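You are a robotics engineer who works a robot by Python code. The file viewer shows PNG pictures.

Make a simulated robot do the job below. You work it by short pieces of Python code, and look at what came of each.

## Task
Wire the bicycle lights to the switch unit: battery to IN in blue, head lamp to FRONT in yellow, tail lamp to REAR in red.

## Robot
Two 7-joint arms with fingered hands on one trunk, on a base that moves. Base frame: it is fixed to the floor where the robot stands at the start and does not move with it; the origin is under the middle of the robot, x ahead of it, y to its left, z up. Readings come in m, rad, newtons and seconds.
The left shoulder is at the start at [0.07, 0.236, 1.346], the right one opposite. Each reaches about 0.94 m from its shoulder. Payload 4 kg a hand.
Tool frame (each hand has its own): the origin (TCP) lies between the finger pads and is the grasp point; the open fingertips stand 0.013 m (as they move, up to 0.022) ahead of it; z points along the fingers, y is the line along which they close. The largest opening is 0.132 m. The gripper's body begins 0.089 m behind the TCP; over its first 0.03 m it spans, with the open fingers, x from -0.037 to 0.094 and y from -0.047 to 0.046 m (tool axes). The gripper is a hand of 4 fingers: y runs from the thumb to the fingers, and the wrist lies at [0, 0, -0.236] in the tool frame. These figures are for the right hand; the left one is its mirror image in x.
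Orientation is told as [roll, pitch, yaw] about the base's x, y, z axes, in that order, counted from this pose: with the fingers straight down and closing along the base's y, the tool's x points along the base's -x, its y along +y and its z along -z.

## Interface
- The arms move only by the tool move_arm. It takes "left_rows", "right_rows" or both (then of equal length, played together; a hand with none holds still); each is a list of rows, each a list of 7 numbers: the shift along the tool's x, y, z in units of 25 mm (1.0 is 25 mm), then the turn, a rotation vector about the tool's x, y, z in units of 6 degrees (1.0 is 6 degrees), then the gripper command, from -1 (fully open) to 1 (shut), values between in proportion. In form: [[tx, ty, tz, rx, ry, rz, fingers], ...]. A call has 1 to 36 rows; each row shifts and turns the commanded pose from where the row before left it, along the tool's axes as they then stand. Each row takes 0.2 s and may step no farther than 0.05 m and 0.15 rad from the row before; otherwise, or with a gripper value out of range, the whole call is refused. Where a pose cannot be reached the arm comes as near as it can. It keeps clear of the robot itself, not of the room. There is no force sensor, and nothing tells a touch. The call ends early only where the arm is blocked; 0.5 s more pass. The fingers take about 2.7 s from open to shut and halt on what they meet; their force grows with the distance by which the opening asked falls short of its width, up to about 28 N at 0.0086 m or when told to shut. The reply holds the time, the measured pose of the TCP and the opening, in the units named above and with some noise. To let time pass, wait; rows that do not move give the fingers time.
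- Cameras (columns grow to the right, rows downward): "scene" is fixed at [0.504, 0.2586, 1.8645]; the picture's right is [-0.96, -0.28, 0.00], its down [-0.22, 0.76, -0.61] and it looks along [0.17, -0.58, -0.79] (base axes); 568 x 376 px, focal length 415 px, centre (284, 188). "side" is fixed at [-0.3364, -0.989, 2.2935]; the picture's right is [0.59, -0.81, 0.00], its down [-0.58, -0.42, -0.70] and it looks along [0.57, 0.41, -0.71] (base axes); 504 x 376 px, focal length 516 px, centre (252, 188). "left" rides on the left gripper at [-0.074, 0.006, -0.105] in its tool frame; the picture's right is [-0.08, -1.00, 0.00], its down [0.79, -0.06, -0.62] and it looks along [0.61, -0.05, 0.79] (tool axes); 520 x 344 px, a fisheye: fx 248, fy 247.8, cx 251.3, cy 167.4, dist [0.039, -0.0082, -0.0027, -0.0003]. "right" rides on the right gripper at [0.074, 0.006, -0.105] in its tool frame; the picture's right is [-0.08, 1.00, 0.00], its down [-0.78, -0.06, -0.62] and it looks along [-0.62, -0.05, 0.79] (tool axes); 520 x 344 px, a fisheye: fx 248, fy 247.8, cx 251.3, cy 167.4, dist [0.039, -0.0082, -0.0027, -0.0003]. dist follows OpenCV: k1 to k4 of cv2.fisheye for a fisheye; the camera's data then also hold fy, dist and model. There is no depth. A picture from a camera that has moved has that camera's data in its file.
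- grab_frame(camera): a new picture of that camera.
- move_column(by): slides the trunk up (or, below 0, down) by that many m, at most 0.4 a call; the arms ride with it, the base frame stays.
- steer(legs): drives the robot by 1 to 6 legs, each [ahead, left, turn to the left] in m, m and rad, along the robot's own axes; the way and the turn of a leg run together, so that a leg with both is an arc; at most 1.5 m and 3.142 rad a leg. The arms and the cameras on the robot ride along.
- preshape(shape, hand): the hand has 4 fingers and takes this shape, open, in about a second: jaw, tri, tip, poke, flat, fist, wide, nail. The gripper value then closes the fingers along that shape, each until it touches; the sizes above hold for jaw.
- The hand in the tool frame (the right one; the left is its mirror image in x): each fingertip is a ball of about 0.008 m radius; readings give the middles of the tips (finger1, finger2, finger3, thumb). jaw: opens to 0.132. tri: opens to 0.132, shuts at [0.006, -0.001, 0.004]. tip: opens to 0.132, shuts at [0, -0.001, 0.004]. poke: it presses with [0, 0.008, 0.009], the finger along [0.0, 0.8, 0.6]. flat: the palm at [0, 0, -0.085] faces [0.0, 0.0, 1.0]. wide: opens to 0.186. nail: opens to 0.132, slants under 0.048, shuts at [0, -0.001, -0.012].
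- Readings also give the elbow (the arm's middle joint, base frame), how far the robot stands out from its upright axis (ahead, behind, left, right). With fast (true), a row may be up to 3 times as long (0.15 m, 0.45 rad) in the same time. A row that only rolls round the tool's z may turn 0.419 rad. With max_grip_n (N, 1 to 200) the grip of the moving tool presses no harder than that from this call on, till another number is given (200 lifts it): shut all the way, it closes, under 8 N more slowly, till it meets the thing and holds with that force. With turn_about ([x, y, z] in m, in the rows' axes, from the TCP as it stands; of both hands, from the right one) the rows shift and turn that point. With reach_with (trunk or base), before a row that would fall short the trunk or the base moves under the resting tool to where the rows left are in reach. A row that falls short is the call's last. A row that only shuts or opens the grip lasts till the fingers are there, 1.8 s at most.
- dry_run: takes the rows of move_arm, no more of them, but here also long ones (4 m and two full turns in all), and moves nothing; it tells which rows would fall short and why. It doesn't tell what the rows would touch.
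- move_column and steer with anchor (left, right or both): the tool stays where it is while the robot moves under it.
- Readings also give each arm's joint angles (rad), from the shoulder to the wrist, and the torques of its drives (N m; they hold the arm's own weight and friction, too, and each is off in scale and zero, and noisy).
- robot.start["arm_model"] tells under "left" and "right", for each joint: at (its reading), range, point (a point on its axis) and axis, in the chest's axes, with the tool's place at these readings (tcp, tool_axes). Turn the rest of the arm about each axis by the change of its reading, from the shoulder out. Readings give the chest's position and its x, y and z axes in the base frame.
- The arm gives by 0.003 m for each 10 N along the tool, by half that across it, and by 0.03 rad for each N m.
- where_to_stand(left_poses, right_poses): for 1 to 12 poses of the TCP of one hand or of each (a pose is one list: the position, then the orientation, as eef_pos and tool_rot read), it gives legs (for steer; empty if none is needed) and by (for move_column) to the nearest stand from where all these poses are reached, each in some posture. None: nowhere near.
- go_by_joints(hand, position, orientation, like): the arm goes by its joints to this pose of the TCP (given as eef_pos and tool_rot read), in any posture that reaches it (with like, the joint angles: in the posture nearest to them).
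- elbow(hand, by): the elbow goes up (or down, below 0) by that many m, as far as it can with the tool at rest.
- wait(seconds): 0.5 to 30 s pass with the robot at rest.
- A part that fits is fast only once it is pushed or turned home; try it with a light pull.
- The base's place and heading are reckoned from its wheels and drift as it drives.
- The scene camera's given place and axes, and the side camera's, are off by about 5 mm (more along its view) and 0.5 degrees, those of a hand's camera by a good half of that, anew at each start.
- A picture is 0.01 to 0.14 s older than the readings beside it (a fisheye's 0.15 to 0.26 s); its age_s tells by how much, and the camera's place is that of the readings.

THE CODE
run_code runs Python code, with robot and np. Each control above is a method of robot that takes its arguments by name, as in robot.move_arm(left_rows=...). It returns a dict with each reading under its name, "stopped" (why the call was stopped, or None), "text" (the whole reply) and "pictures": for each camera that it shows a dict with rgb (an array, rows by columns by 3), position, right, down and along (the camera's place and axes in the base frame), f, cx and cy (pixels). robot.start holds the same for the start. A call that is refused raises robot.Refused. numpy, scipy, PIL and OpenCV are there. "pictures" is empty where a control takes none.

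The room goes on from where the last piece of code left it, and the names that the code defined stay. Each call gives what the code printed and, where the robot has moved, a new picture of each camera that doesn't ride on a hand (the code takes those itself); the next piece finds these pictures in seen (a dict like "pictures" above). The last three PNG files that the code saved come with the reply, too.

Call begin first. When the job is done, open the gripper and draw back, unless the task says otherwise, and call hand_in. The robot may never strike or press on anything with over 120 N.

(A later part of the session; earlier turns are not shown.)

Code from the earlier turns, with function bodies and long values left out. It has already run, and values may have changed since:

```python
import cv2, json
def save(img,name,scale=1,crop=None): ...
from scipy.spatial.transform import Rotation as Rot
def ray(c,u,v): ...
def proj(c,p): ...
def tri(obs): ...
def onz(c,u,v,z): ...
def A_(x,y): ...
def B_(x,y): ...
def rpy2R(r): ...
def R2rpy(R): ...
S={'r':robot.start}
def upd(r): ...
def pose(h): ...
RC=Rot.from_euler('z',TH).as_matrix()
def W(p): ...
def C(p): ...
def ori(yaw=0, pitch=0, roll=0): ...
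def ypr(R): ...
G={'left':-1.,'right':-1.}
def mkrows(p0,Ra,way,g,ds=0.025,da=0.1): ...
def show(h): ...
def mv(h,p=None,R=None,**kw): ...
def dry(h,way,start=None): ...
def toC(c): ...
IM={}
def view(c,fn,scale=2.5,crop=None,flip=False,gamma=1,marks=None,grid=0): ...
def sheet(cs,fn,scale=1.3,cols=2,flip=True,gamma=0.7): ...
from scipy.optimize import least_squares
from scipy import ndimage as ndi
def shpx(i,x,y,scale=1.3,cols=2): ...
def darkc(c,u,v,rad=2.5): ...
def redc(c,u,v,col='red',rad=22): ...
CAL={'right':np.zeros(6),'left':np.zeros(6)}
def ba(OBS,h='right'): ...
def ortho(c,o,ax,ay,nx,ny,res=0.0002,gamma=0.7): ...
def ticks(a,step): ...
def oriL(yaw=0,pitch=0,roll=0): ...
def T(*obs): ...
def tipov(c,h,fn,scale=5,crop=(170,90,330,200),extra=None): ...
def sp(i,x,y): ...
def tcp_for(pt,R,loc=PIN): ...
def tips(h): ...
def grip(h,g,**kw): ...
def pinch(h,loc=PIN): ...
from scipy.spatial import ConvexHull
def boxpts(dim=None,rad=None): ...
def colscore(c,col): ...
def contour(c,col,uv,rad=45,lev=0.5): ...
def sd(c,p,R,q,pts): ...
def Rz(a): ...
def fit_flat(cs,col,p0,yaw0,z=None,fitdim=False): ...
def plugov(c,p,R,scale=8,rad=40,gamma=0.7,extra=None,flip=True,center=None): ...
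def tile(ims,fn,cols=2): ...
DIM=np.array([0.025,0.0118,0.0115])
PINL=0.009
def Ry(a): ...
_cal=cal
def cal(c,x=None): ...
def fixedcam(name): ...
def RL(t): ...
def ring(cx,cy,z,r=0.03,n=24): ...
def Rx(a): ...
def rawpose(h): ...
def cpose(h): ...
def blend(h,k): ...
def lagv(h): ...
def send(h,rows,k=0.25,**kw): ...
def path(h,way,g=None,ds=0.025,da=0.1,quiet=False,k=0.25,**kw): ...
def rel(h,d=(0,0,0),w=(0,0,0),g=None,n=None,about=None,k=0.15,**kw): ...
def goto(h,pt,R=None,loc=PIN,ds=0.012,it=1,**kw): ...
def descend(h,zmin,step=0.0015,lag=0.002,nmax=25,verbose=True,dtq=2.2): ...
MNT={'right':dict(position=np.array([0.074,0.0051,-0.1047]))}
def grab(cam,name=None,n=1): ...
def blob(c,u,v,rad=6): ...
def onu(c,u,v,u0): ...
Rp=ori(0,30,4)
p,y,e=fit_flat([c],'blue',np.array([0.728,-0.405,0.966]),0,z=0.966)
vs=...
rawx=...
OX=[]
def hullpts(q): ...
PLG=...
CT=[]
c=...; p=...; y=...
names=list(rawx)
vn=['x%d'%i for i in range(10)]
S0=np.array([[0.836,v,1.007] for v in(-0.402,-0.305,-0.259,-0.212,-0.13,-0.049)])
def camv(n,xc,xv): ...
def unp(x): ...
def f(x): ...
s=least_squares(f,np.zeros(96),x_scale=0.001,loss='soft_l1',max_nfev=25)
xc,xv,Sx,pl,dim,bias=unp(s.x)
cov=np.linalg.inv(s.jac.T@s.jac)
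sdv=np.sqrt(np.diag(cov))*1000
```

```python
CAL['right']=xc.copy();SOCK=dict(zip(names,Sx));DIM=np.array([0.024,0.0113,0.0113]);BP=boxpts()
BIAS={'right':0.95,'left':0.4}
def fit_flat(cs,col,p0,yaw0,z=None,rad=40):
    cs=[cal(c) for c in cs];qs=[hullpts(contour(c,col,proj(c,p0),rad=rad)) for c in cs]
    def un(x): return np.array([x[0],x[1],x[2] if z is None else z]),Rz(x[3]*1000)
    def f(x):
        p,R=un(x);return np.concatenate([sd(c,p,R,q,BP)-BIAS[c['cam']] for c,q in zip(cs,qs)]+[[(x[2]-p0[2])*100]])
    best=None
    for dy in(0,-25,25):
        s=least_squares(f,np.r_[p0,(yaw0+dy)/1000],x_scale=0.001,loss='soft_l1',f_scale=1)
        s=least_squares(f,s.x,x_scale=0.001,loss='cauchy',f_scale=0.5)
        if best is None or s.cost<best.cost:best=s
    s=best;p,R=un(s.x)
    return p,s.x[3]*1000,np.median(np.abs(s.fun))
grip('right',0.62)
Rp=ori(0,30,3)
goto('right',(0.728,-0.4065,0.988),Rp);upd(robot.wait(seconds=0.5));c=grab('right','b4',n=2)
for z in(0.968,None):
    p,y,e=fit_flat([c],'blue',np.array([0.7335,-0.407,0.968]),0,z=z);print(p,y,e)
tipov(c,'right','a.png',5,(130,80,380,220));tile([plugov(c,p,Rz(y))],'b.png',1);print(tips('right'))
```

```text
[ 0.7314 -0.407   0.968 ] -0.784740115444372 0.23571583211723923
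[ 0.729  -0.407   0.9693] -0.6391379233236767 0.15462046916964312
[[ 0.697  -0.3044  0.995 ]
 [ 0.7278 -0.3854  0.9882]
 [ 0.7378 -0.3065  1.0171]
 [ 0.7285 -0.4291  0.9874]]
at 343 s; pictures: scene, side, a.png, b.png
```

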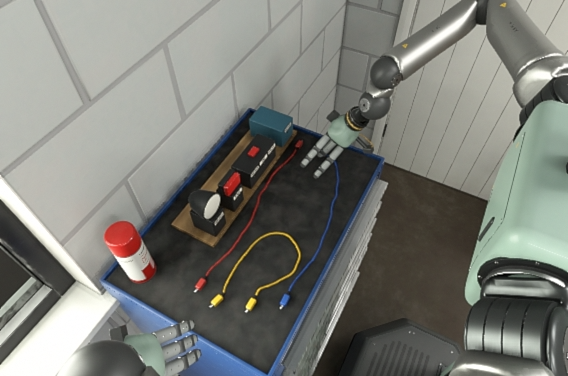

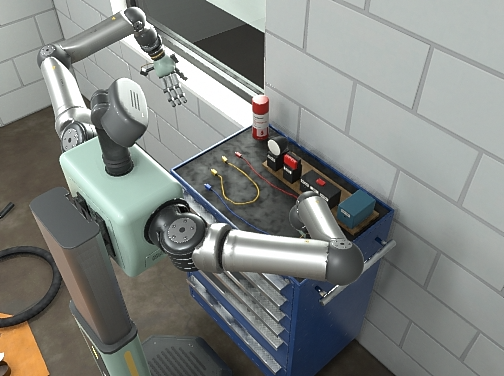

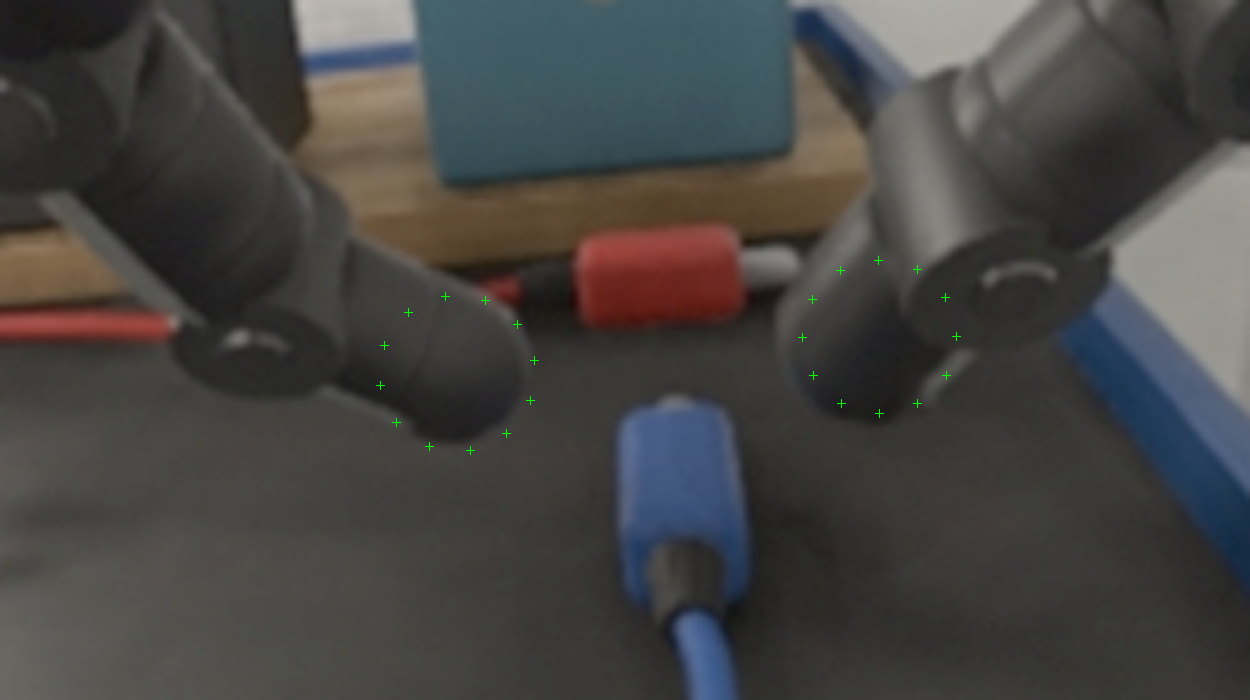

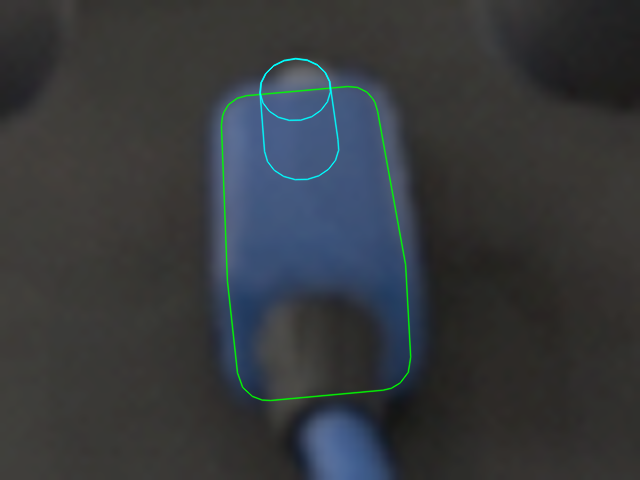

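```python
PIN=np.array([0,-0.0002,0.004])
goto('right',(0.7275,-0.407,0.979),Rp)
descend('right',0.964,step=0.0015,lag=0.0015,dtq=3)
upd(robot.wait(seconds=0.5));c=grab('right','b5',n=2)
print(fit_flat([c],'blue',np.array([0.73,-0.407,0.968]),0))
grip('right',0.8);grip('right',1);upd(robot.wait(seconds=1));print(S['r']['right_finger_gap'],S['r']['right_fingertips'],lagv('right'))
c1=grab('right','b6',n=2)
rel('right',(0,0,0.035),n=7);upd(robot.wait(seconds=0.5));print(S['r']['right_finger_gap'],S['r']['right_fingertips'],lagv('right'))
c2=grab('right','b7',n=3)
def crop(c,box=(200,95,300,190),scale=4.4,gamma=0.7):
    x0,y0,x1,y1=box;a=(255*(c['rgb'][y0:y1,x0:x1]/255.)**gamma).astype(np.uint8)
    return cv2.resize(a,None,fx=scale,fy=scale,interpolation=cv2.INTER_CUBIC)[::-1,::-1]
tile([crop(c),crop(c1),crop(c2)],'a.png',3);view(c2,'b.png',2.5,flip=True,gamma=0.7)
```

```text
0 [ 0.7273 -0.4069  0.9776] lag [0.1 0.  1.8] [-0.1 -0.8 -0.1 -0.2]
(array([ 0.732 , -0.407 ,  0.9674]), np.float64(-0.8797761603425183), np.float64(0.1607814790591362))
0.0025 [[0.0227, 0.0917, -0.0028], [0.0002, 0.0059, 0.0044], [-0.0224, 0.0907, -0.0045], [-0.0004, -0.008, 0.0021]] [-1.1034  1.4741  2.0283]
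0.0023 [[0.023, 0.0842, 0.0018], [0.0002, 0.0059, 0.0044], [-0.0227, 0.0784, 0.0036], [-0.0004, -0.008, 0.0021]] [0.1403 0.3548 0.109 ]
at 350 s; pictures: scene, side, a.png, b.png
```

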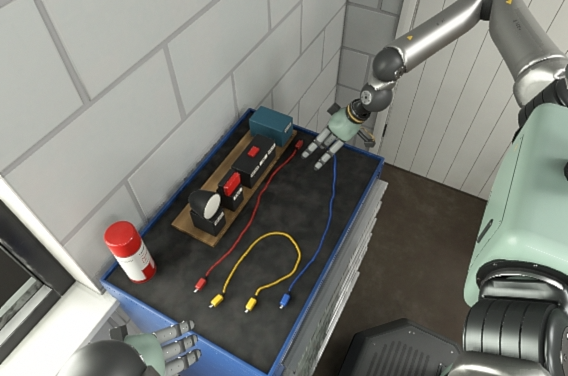

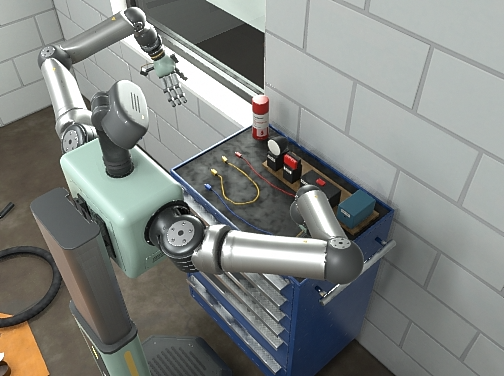

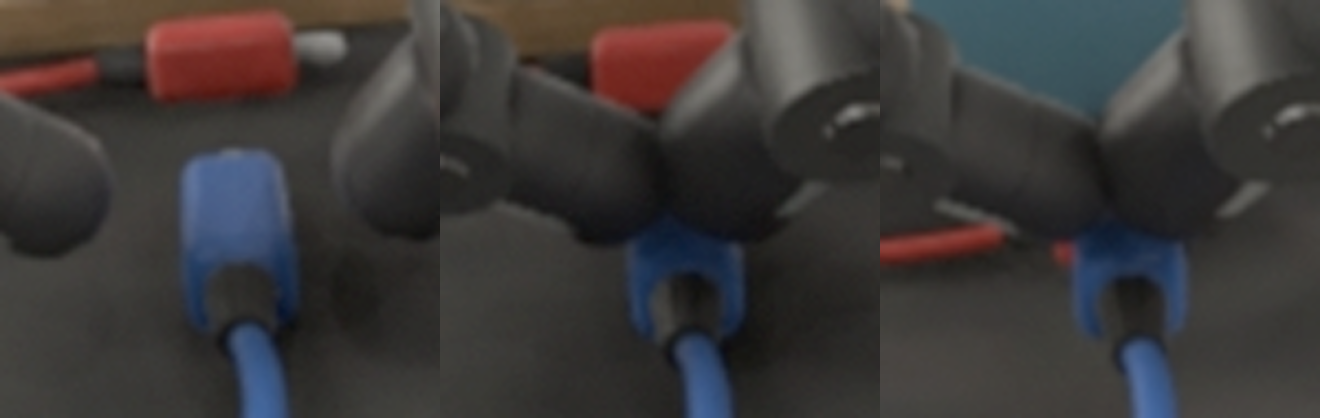

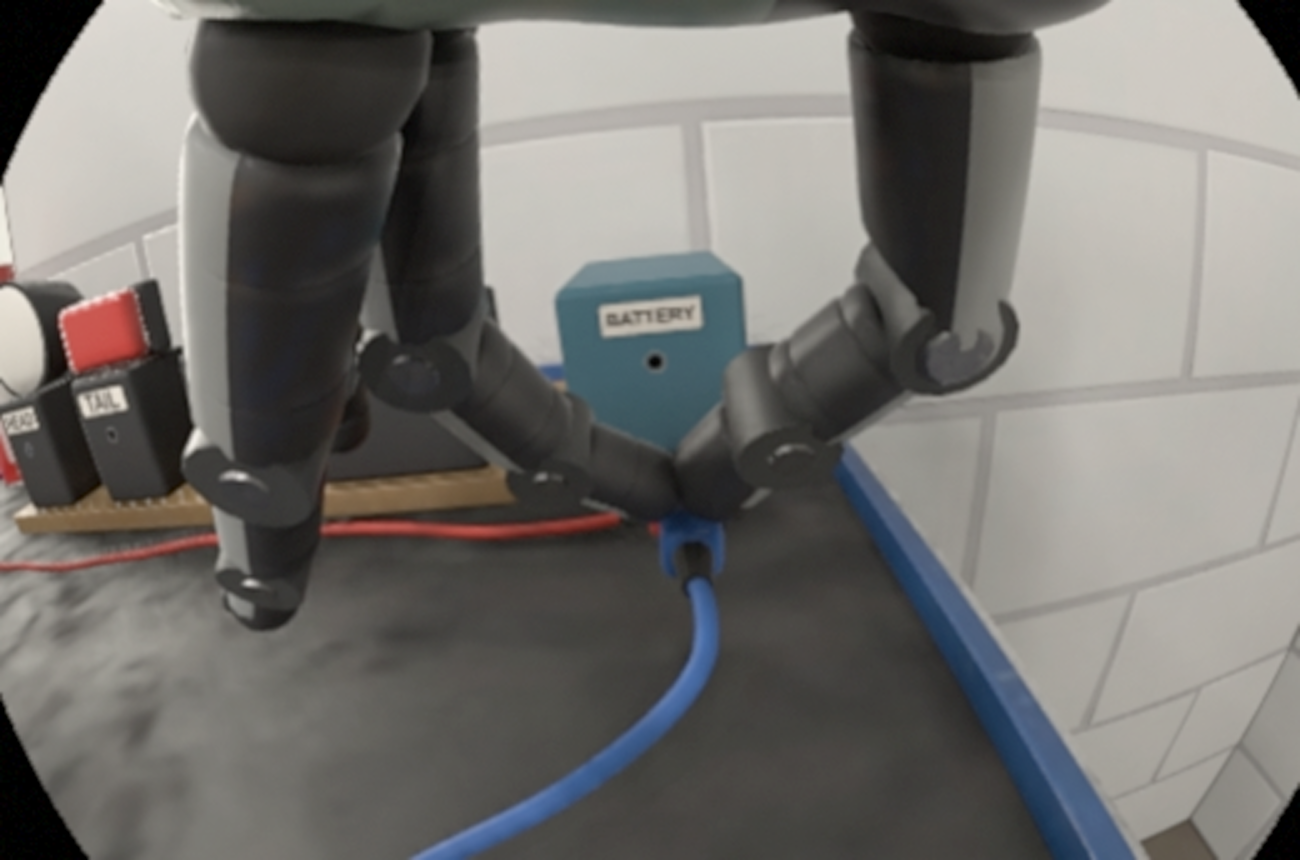

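```python
def touch(h,zfast,zmin,step=0.0015,dtq=2.8,verbose=True):
    z=pinch(h)[2]
    if z>zfast+0.0005: rel(h,(0,0,zfast-z),n=max(1,int((z-zfast)/0.004)),k=0.1)
    tq=[S['r'][h+'_joint torques'][0]];out=[]
    while pinch(h)[2]>zmin:
        rel(h,(0,0,-step),k=0);t=S['r'][h+'_joint torques'][0];d=t-np.mean(tq[:3]);l=lagv(h)[2];tq.append(t)
        out.append('z %.4f lag %.1f dq %.1f'%(pinch(h)[2],l,d))
        if d<-dtq or l>3.2 or (d<-2 and l>2):break
    if verbose:print(' | '.join(out))
rel('right',(0,0,-0.034),n=7);grip('right',0.62);upd(robot.wait(seconds=0.5));rel('right',(0,0,0.006));upd(robot.wait(seconds=0.5))
c=grab('right','b8',n=2);p,y,e=fit_flat([c],'blue',np.array([0.731,-0.407,0.968]),0,z=0.968);print(p,y,e,pinch('right'))
tile([plugov(c,p,Rz(y))],'b.png',1)
```

```text
[ 0.7357 -0.4148  0.968 ] -5.470070057326308 0.40547545551753505 [ 0.7274 -0.4068  0.9846]
at 355 s; pictures: scene, side, b.png
```

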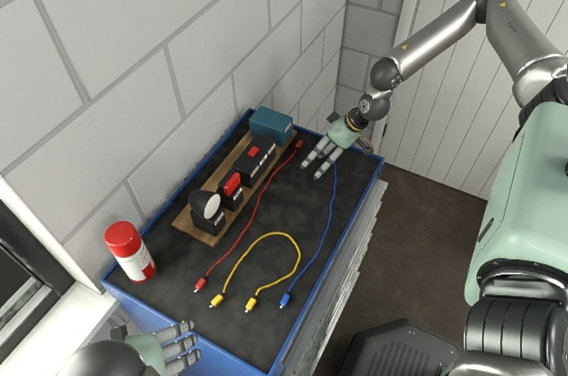

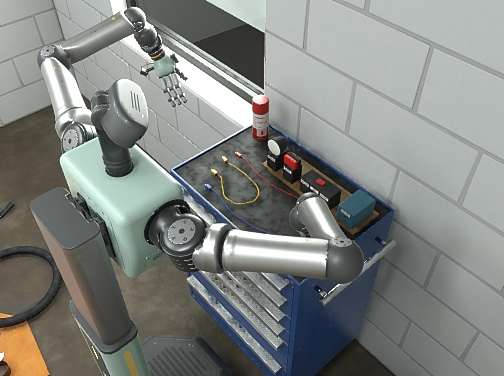

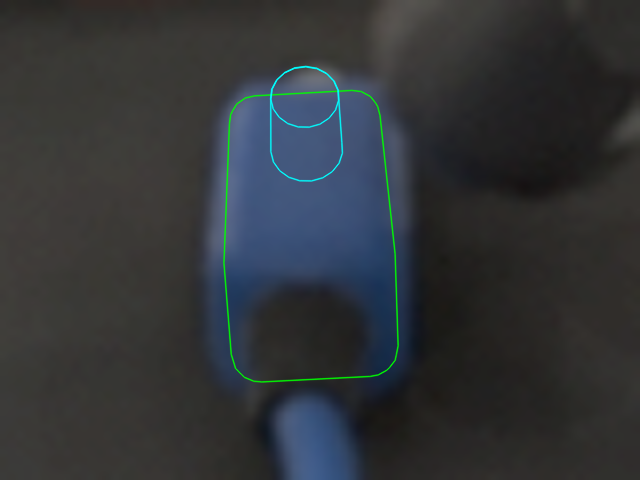

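```python
p,y,e=fit_flat([c],'blue',p,y);print(p,y,e)
Rp=ori(-5,30,3)
goto('right',(0.7305,-0.4143,0.984),Rp)
touch('right',0.976,0.963)
upd(robot.wait(seconds=0.5));c=grab('right','b9',n=2);p,y,e=fit_flat([c],'blue',np.array([0.733,-0.4145,0.968]),-5);print(p,y,e,pinch('right'),lagv('right'))
tipov(c,'right','a.png',5,(130,80,380,220))
```

```text
[ 0.733  -0.4145  0.9694] -6.498868302089037 0.20078837824054285
z 0.9744 lag -0.3 dq -0.4 | z 0.9729 lag -0.7 dq -0.1 | z 0.9714 lag 0.6 dq -1.8 | z 0.9699 lag 2.2 dq -2.6
[ 0.7347 -0.4136  0.9651] -6.946492459763822 0.12406200207810802 [ 0.7306 -0.4146  0.9699] [ 0.0296 -0.6631  2.6146]
at 360 s; pictures: scene, side, a.png
```

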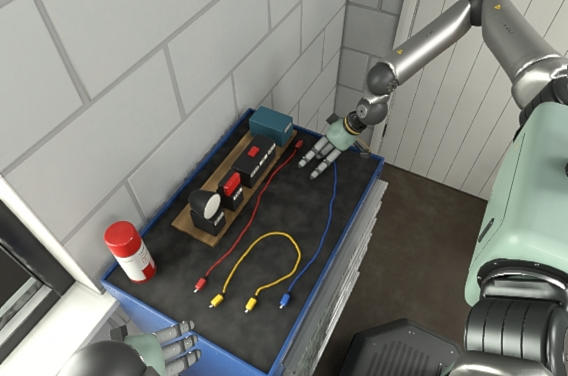

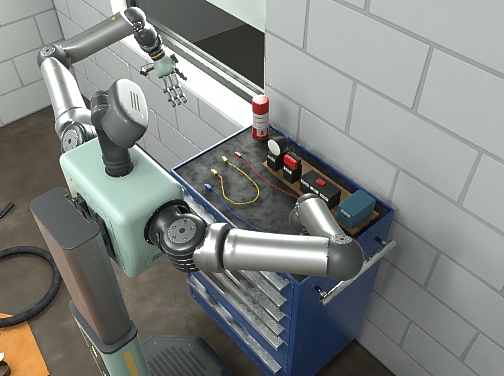

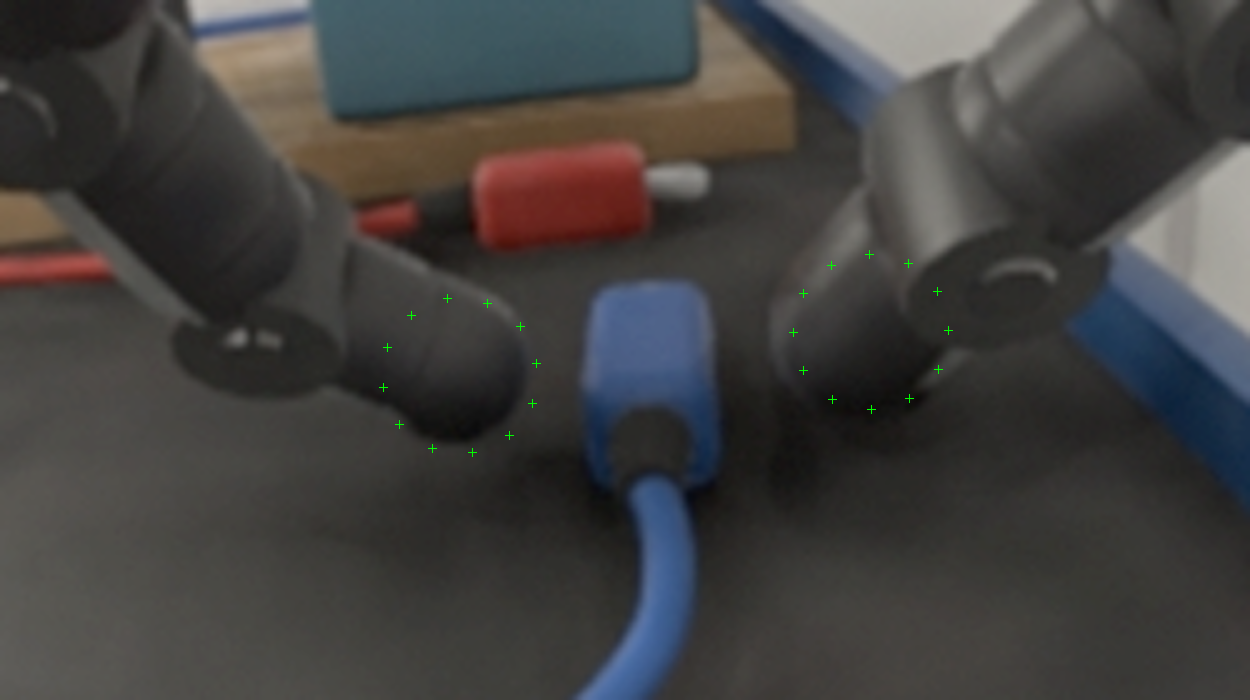

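```python
rel('right',(0,0,0),(-2,0,0),about=np.array([0,-0.02,0.003]),k=0)
upd(robot.wait(seconds=0.5));c=grab('right','b10',n=2);p,y,e=fit_flat([c],'blue',np.array([0.733,-0.4145,0.966]),-5);print(p,y,e,pinch('right'),lagv('right'))
pp,RR=cpose('right');HOLD0=(RR.T@(p-pp),RR.T@Rz(y))
grip('right',0.8);grip('right',1);upd(robot.wait(seconds=1));print(S['r']['right_finger_gap'],S['r']['right_fingertips'],lagv('right'))
c1=grab('right','b11',n=2)
rel('right',(0,0,0.035),n=7);upd(robot.wait(seconds=0.5));print(S['r']['right_finger_gap'],S['r']['right_fingertips'],lagv('right'))
c2=grab('right','b12',n=3)
def held(c,H,h='right'):
    p,R=c['poses'][h];return p+R@H[0],R@H[1]
tile([plugov(x,*held(x,HOLD0),scale=6,rad=36) for x in(c,c1,c2)],'a.png',3);view(c2,'b.png',2.5,flip=True,gamma=0.7)
```

```text
[ 0.7339 -0.4141  0.965 ] -7.50142866787005 0.16605623906112332 [ 0.7306 -0.4146  0.9692] [0.6359 0.688  2.712 ]
0.0134 [[0.0234, 0.0889, -0.002], [0.0004, 0.0101, 0.0027], [-0.023, 0.0776, 0.0033], [0.0007, -0.0128, 0.002]] [0.5381 0.6669 2.712 ]
0.013 [[0.0234, 0.0795, 0.0033], [0.0003, 0.0111, 0.0043], [-0.0234, 0.0768, 0.0036], [-0.0006, -0.0155, 0.0039]] [-1.2309 -0.0011 -0.4748]
at 366 s; pictures: scene, side, a.png, b.png
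```

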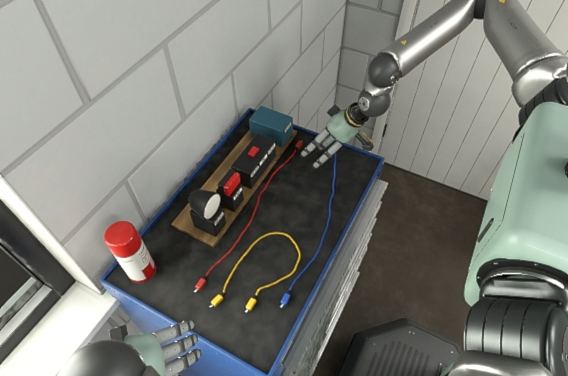

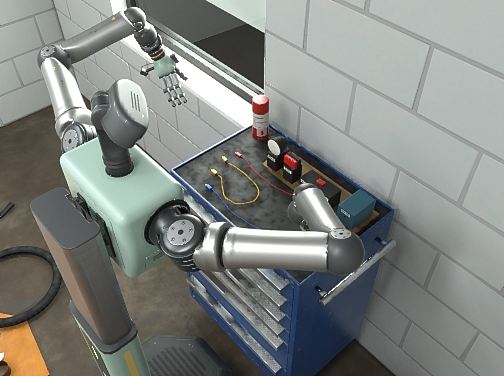

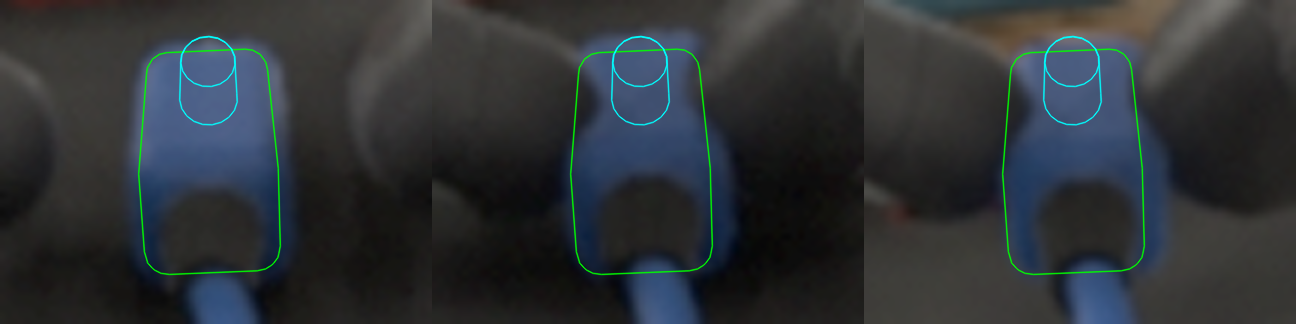

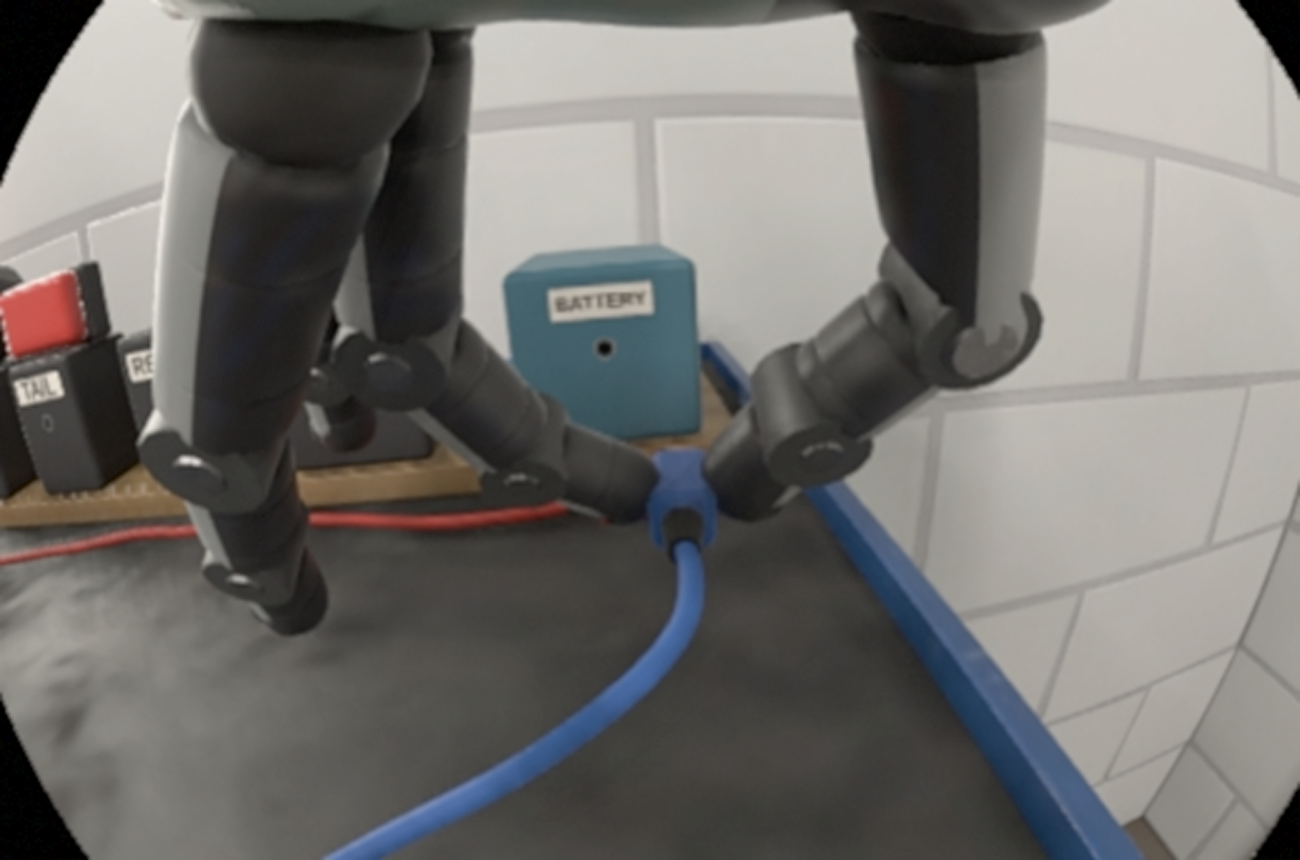

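```python
TIP=np.array([DIM[0]/2+PINL,0,0])
def fit_held(c,col,H0,h='right',sp=(0.0008,0.002,0.002),sr=(6,5,5),lev=0.5):
    c=cal(c);p0,Ra=held(c,H0,h);q=hullpts(contour(c,col,proj(c,p0),rad=30,lev=lev))
    def un(x): return p0+Ra@x[:3],Ra@Rot.from_rotvec(x[3:]).as_matrix()
    def rho(r): return np.sign(r)*np.sqrt(np.log1p((r/0.45)**2))*0.6
    def f(x,rob):
        p,R=un(x);r=sd(c,p,R,q,BP)-BIAS[c['cam']]
        return np.r_[rho(r) if rob else r*0.7,x[:3]/sp,x[3:]/np.radians(sr)]
    s=least_squares(f,np.zeros(6),x_scale=[.001]*3+[.03]*3,args=(0,));s=least_squares(f,s.x,x_scale=[.001]*3+[.03]*3,args=(1,))
    p,R=un(s.x);pp,RR=c['poses'][h]
    return (RR.T@(p-pp),RR.T@R),np.r_[s.x[:3]*1000,np.degrees(s.x[3:])],np.median(np.abs(sd(c,p,R,q,BP)-BIAS[c['cam']]))
for n in('b10','b11','b12'):
    H,x,e=fit_held(IM[n],'blue',HOLD0);print(n,x.round(2),e,(H[0]+H[1]@TIP)*1000)
# face templates: label + socket, in mm about the socket
gv,gz=np.meshgrid(np.arange(23,-23.01,-0.25),np.arange(28,-7.01,-0.25))
def sample(c,o,V=gv,Z=gz,blur=0):
    g=c['rgb'].astype(np.float32).mean(2)
    if blur:g=ndi.gaussian_filter(g,blur)
    uv=proj(c,np.asarray(o)+np.stack([0*V,V,Z],-1)/1000)
    return ndi.map_coordinates(g,[uv[...,1],uv[...,0]],order=3,mode='nearest')
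TPL={}
for k,i in(('BAT',0),('FRONT',7),('IN',7),('REAR',8),('TAIL',9),('HEAD',9)):
    c=camv('x%d'%i,xc,xv[i]);u0=0.8352
    uv=darkc(c,*proj(c,SOCK[k]),2);o=onu(c,*uv,u0);TPL[k]=sample(c,o);print(k,o,SOCK[k]);SOCK[k]=o
tile([np.repeat(cv2.resize(np.clip(255*(np.clip(t,0,255)/255)**.7,0,255).astype(np.uint8),None,fx=2.3,fy=2.3)[...,None],3,2) for t in TPL.values()],'a.png',3)
tile([plugov(IM['b12'],*held(IM['b12'],H),scale=10,rad=32)],'b.png',1)
```

```text
b10 [ 0.04 -0.06  0.38 -1.3   2.96 -0.23] 0.1093743853048863 [-18.4817  -1.8277  20.4262]
b11 [-0.86 -0.62  1.26 -1.68  0.04  0.31] 0.35137038035414325 [-18.6918  -2.1015  18.2908]
b12 [-0.93 -1.11  0.6   0.23  1.63  0.27] 0.3567467374041684 [-17.9702  -2.6077  19.3048]
BAT [ 0.8352 -0.4038  1.011 ] [ 0.8355 -0.4039  1.0109]
FRONT [ 0.8352 -0.3084  1.0116] [ 0.8361 -0.3085  1.0112]
IN [ 0.8352 -0.2637  1.0108] [ 0.8377 -0.2631  1.0103]
REAR [ 0.8352 -0.2155  1.0112] [ 0.8394 -0.2161  1.0096]
TAIL [ 0.8352 -0.1336  1.0121] [ 0.8318 -0.1331  1.0132]
HEAD [ 0.8352 -0.0499  1.0113] [ 0.8318 -0.0509  1.0124]
at 366 s; pictures: a.png, b.png
```

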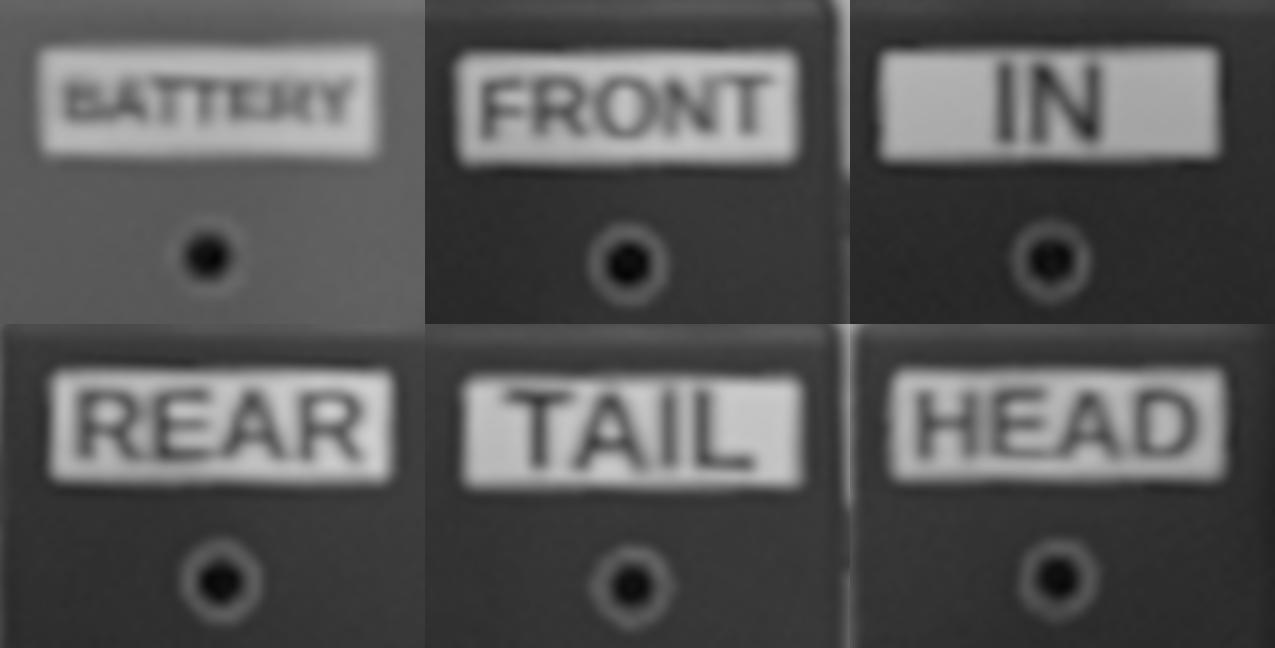

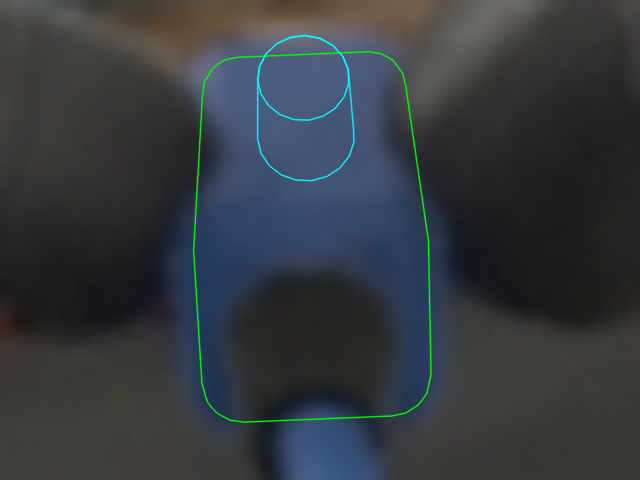

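```python
H,x,e=fit_held(IM['b12'],'blue',HOLD0,sr=(6,1.5,5));print(x,e);HOLD=H
def tool_for(H,tip,roll,axis_ypr=(0,0)):
    Rpl=Rz(axis_ypr[0])@Ry(axis_ypr[1])@Rx(roll);R=Rpl@H[1].T
    return np.asarray(tip)-R@(H[0]+H[1]@TIP),R
def handcloud(h,p,R,tp=None):
    tp=np.array(S['r'][h+'_fingertips']) if tp is None else np.array(tp);sx=1 if h=='right' else -1;L=[]
    def cap(a,b,r,n=7):
        for t in np.linspace(0,1,n):L.append([*(np.array(a)*(1-t)+np.array(b)*t),r])
    for i,t in enumerate(tp):
        s=1 if i<3 else -1;base=[t[0],0.034*s,-0.095];kn=[t[0],s*(0.056+0.3*max(abs(t[1])-0.008,0)),-0.042]
        mid=[t[0],(kn[1]+t[1]*1.3)/2.3+0.002*s,(kn[2]+t[2]*2)/3]
        cap(base,kn,0.013);cap(kn,mid,0.012);cap(mid,t,0.0095)
    for x in(-0.018,0.018):
        for y in(-0.026,0.026):cap([x,y,-0.11],[x,y,-0.16],0.022)
    cap([0,0,-0.19],[0,0,-0.26],0.052);cap([sx*0.04,0.006,-0.125],[sx*0.078,0.006,-0.108],0.019)
    L=np.array(L);return p+L[:,:3]@R.T,L[:,3]
BOX={'table':((0.56,-0.48,0),(1.02,0.195,0.962)),'board':((0.826,-0.455,0),(0.966,-0.003,0.974)),'bat':((0.835,-0.441,0),(0.94,-0.367,1.043)),'switch':((0.835,-0.334,0),(0.90,-0.19,1.041)),'button':((0.853,-0.277,0),(0.88,-0.245,1.048)),
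'tail':((0.835,-0.158,0),(0.88,-0.109,1.041)),'taillens':((0.833,-0.162,1.04),(0.87,-0.104,1.08)),'head':((0.835,-0.076,0),(0.89,-0.024,1.041)),'headlamp':((0.833,-0.08,1.04),(0.895,-0.02,1.10)),'wall':((1.03,-1,0),(1.3,1,2)),'can':((0.912,0.10,0),(0.976,0.165,1.137))}
def clear(h,p,R,tp=None,other=True,top=3):
    X,r=handcloud(h,p,R,tp);out={}
    for k,(a,b) in BOX.items():
        d=np.maximum(np.array(a)-X,X-np.array(b));out[k]=(np.linalg.norm(np.maximum(d,0),axis=1)+np.minimum(d.max(1),0)-r).min()
    if other is not False:
        o='left' if h=='right' else 'right';Y,ro=handcloud(o,*(cpose(o) if other is True else other));out['hand']=(np.linalg.norm(X[:,None]-Y[None],axis=2)-r[:,None]-ro[None]).min()
    return {k:round(float(v)*1000,1) for k,v in sorted(out.items(),key=lambda kv:kv[1])[:top]}
for roll in(20,25,30):
    pf,Rf=tool_for(HOLD,SOCK['BAT']+(PINL,0,0),roll);print(roll,clear('right',pf,Rf),ypr(Rf))
ROLL=27
p1,R1=tool_for(HOLD,SOCK['BAT']-(0.03,0,0),ROLL);mv('right',p1,R1,ds=0.012)
upd(robot.preshape(shape='fist',hand='left'));print(S['r']['left_fingertips'])
def lookpose(h,camp,R): return np.asarray(camp)-R@MNT[h]['position'],R
pl_,Rl=lookpose('left',(0.745,-0.165,1.03),oriL(-82,65));print(pl_,clear('left',pl_,Rl))
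wayL=[((0.70,0.1,1.17),oriL(-70,50)),(pl_+(0,0.12,0.04),Rl),(pl_,Rl)]
dry('left',wayL)
```

```text
[-0.7048 -1.1164  0.4501  0.5845  1.1385  0.3218] 0.379123807655634
20 {'switch': 2.6, 'bat': 3.5, 'board': 26.7} [-8.2572 30.4709 23.1727]
25 {'bat': 3.5, 'switch': 9.1, 'board': 25.4} [-11.1106  29.6291  28.8673]
30 {'bat': 3.5, 'switch': 15.7, 'board': 23.8} [-13.8287  28.5485  34.4545]
right p [ 0.7794 -0.4066  1.0176] ypr [-12.2  29.2  31.1] gap 0.0121 q [1.747, 1.206, -2.103, 1.937, -0.471, -0.07, 0.716] elb [ 0.404 -0.693  1.356]
   err mm [-0.  -0.4 -0.2] lag [-0.1 -1.1 -0.5]
[[-0.0226, -0.0398, -0.0977], [-0.0007, -0.0003, 0.0086], [0.0227, -0.0403, -0.101], [-0.0002, -0.0078, 0.0004]]
[ 0.7684 -0.2895  1.0529] {'hand': 19.3, 'switch': 20.8, 'button': 28.2}
every row is in reach
left fingertips at the last pose, as now bent (base frame): [[0.739, -0.351, 1.07], [0.692, -0.454, 1.046], [0.738, -0.368, 1.113], [0.701, -0.448, 1.049]]
at 369 s; pictures: scene, side
```

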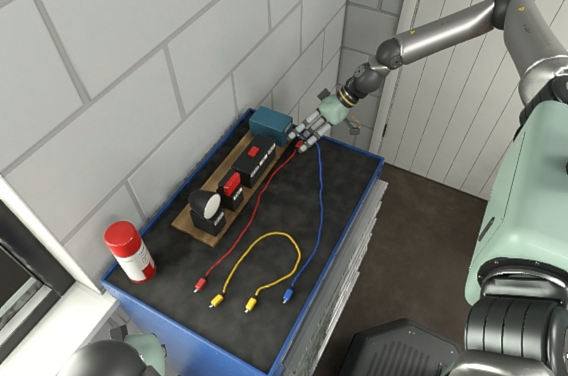

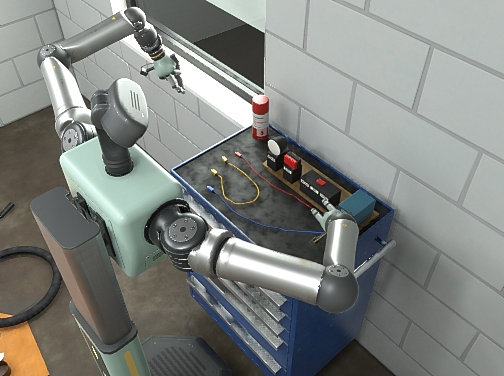

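```python
upd(robot.wait(seconds=1.5));print(S['r']['left_fingertips'],S['r']['left_shape'])
c=grab('left');view(c,'a.png',1.6,flip=True)
c=grab('right','i0',n=2);view(c,'b.png',2.5,flip=True,gamma=0.7)
```

```text
[[-0.0226, -0.0398, -0.0977], [0.0002, -0.0043, 0.0062], [0.0227, -0.0403, -0.101], [-0.0003, -0.0113, 0.0002]] fist
at 371 s; pictures: scene, side, a.png, b.png
```

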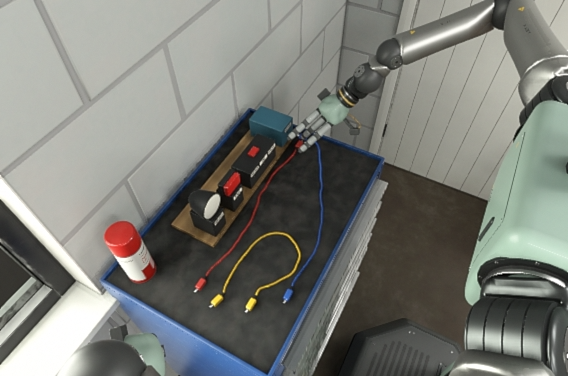

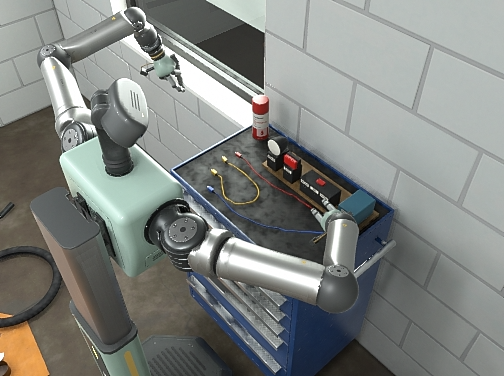

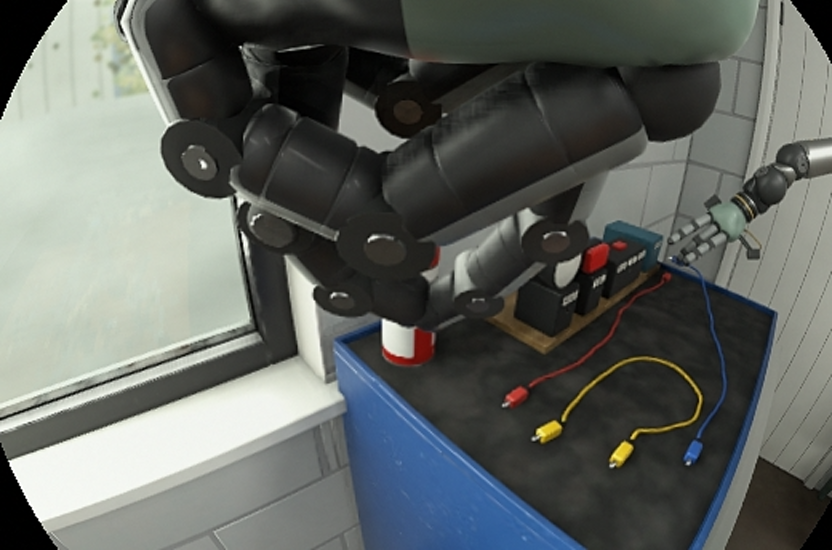

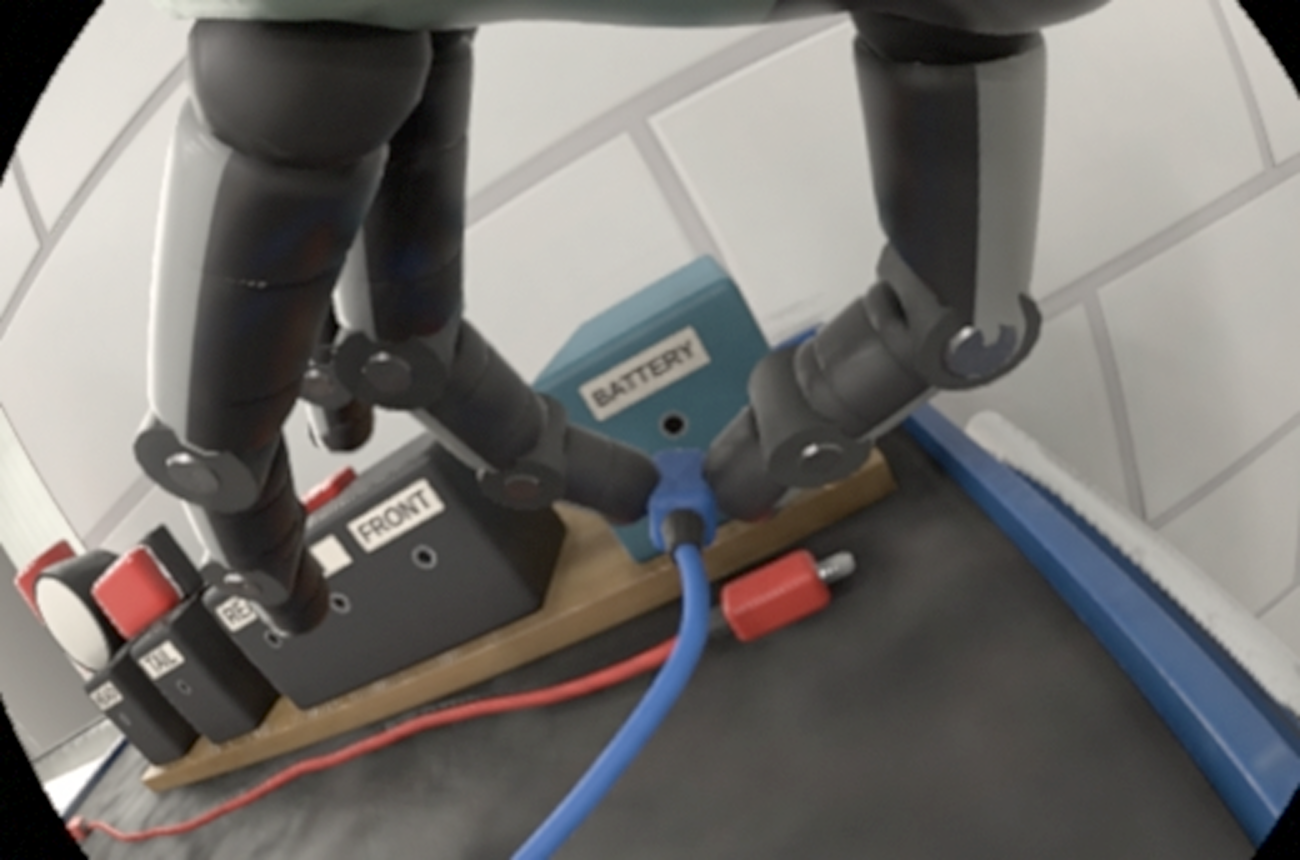

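```python
upd(robot.preshape(shape='jaw',hand='left'));grip('left',0.85);upd(robot.wait(seconds=1));print(S['r']['left_fingertips'])
AM=robot.start['arm_model']
def fk(h,q):
    m=AM[h];R=np.eye(3);t=np.zeros(3);pts=[]
    for i in range(7):
        pt=R@np.array(m['point'][i])+t;ax=R@np.array(m['axis'][i]);pts.append(pt)
        Q=Rot.from_rotvec(ax/np.linalg.norm(ax)*(q[i]-m['at'][i])).as_matrix();R=Q@R;t=Q@(t-pt)+pt
    r=S['r'];A=np.array(r['chest axes']).T;o=np.array(r['chest position'])
    return C(o+A@(R@np.array(m['tcp'])+t)),RC.T@A@R@np.array(m['tool_axes']).T,C(o+np.array(pts)@A.T)
def ik(h,p,R,q0=None):
    q0=np.array(S['r'][h+'_joint angles'] if q0 is None else q0);rg=np.array(AM[h]['range']);lo=rg[:,0]+0.08;hi=rg[:,1]-0.08
    def f(q):
        a,B,_=fk(h,q);return np.r_[(a-p)*100,Rot.from_matrix(B@R.T).as_rotvec()*20,(q-q0)*0.02]
    s=least_squares(f,np.clip(q0,lo+1e-3,hi-1e-3),bounds=(lo,hi),max_nfev=40);return s.x,np.linalg.norm(s.fun[:6])
def camat(h,p,R):
    m=MNT[h];return dict(position=p+R@m['position'],right=R@m['right'],down=R@m['down'],along=R@m['along'],f=248.,fy=247.8,cx=251.3,cy=167.4,dist=np.array([0.039,-0.0082,-0.0027,-0.0003]),model='fisheye')
def losclear(a,b,clouds):
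    d=b-a;L=np.linalg.norm(d);d=d/L;m=1
    for X,r in clouds:
        t=(X-a)@d;ok=(t>0.035)&(t<L-0.004)
        if ok.any():m=min(m,(np.linalg.norm(X-a-t[:,None]*d,axis=1)-r)[ok].min())
    return m
def findview(h,sock,oposes,n=6000,seed=0,minclr=22):
    o='left' if h=='right' else 'right';rng=np.random.default_rng(seed);sg=1 if h=='left' else -1;out=[]
    oc=[handcloud(o,*x) for x in oposes];mk=oriL if h=='left' else ori
    for i in range(n):
        cp=sock+np.array([rng.uniform(-0.13,-0.04),sg*rng.uniform(0.15,0.30),rng.uniform(-0.005,0.08)])
        R=mk(sg*rng.uniform(-120,-40),rng.uniform(10,85))@Rz(rng.uniform(-100,100));p=cp-R@MNT[h]['position']
        cam=camat(h,p,R);uv=proj(cam,np.array([sock,sock-(0.04,0,0),sock+(0,0,0.025)]))
        if (uv[:,0]<70).any() or (uv[:,0]>440).any() or (uv[:,1]<25).any() or (uv[:,1]>290).any():continue
        own=handcloud(h,p,R)
        if min(losclear(cp,sock+d,[own]) for d in((0,0,0),(-0.035,0,0),(0,0,0.02)))<0.006:continue
        if losclear(cp,sock-(0.006,0,0),oc[1:2])<0.001:continue
        cl=min(min(clear(h,p,R,other=x,top=1).values()) for x in oposes)
        if cl<minclr:continue
        out.append((np.linalg.norm(cp-sock)+0.5*max(0,cp[2]-sock[2]-0.03),p,R,cl))
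    out.sort(key=lambda t:t[0]);res=[]
    for d,p,R,cl in out[:60]:
        q,e=ik(h,p,R,[2.1,0.6,-2.1,1.8,-0.9,0.0,0.3])
        if e<0.1:
            res.append((p,R));print(round(d,3),p,ypr(R).round(0),cl,q.round(2),'cam',p+R@MNT[h]['position'])
        if len(res)>=4:break
    return res
ops=[tool_for(HOLD,SOCK['BAT']+(s,0,0),ROLL) for s in(-0.03,-0.003,PINL)]
cand=findview('left',SOCK['BAT'],ops)
```

```text
[[-0.0231, 0.0134, 0.0056], [-0.0001, 0.0126, 0.0052], [0.0226, 0.0128, 0.0051], [0.0, -0.0142, 0.0032]]
0.251 [ 0.7107 -0.2779  1.0347] [ 37. -53. -31.] 28.3 [ 1.55  0.32 -2.02  1.4  -0.21  0.67 -0.77] cam [ 0.7675 -0.1627  1.0281]
0.253 [ 0.8377 -0.2821  1.1126] [101. -68. -34.] 32.8 [ 1.51  0.38 -1.94  1.74  0.08 -0.61 -0.15] cam [ 0.7548 -0.191   1.0751]
0.255 [ 0.7847 -0.294   1.1   ] [ 81. -72. -10.] 27.4 [ 1.43  0.41 -1.8   1.4  -0.1   0.5  -0.33] cam [ 0.7805 -0.1712  1.0618]
0.255 [ 0.7622 -0.2891  1.0673] [ 74. -65. -19.] 22.2 [ 1.45  0.44 -1.87  1.53 -0.13  0.32 -0.41] cam [ 0.7576 -0.1631  1.0417]
at 376 s; pictures: scene, side
```

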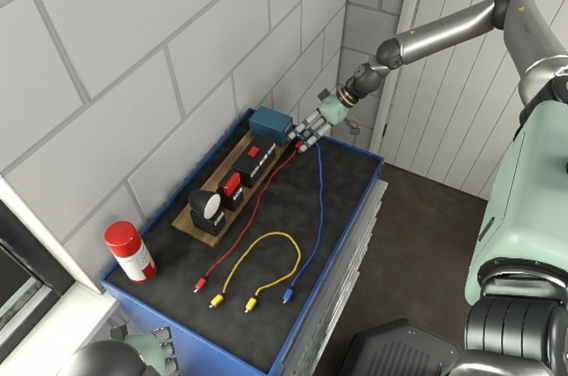

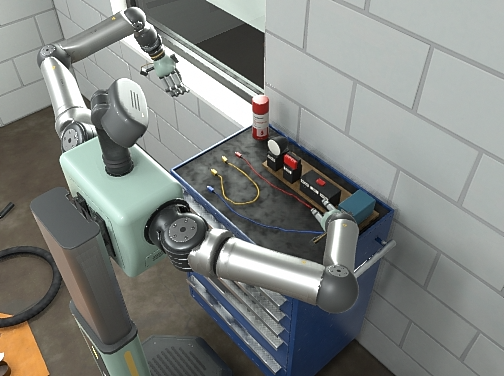

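```python
def pathclear(h,way,other=True,tp=None):
    p,R=cpose(h);worst={};q=np.array(S['r'][h+'_joint angles'])
    for p1,R1 in way:
        p1=np.asarray(p1,float);w=Rot.from_matrix(R.T@R1).as_rotvec()
        for t in np.linspace(0,1,13)[1:]:
            pt=p+(p1-p)*t;Rt=R@Rot.from_rotvec(w*t).as_matrix()
            for k,v in clear(h,pt,Rt,tp,other,top=4).items():worst[k]=min(worst.get(k,999),v)
        p,R=p1,R1
    return dict(sorted(worst.items(),key=lambda kv:kv[1])[:4])
def safe(h,way,minc=10,**kw):
    cl=pathclear(h,way);p,R=cpose(h);t=robot.dry_run(**{h+'_rows':mkrows(p,R,way,G[h],0.15,0.4)})['text'].split('\n')[0]
    print(cl,t[:300])
    if min(cl.values())<minc or 'every row' not in t:print('NOT MOVED');return False
    path(h,way,**kw);return True
pv,Rv=cand[0]
safe('left',[((0.70,0.05,1.17),oriL(-70,45)),(pv+(-0.01,0.10,0.05),Rv),(pv,Rv)],minc=20,ds=0.018)
upd(robot.wait(seconds=0.7));blend('left',0.4)
cl=grab('left','s0',n=3);view(cl,'a.png',2.5,flip=True,gamma=0.8)
```

```text
{'hand': 28.7, 'headlamp': 33.4, 'table': 36.9, 'taillens': 38.7} every row is in reach
left p [ 0.7116 -0.279   1.0342] ypr [ 36.8 -52.9 -30.5] gap 0.01 q [1.564, 0.316, -2.037, 1.407, -0.195, 0.667, -0.761] elb [0.59  0.173 1.33 ]
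   err mm [ 0.9 -1.  -0.5] lag [ 2.8 -3.1 -1.6]
at 384 s; pictures: scene, side, a.png
```

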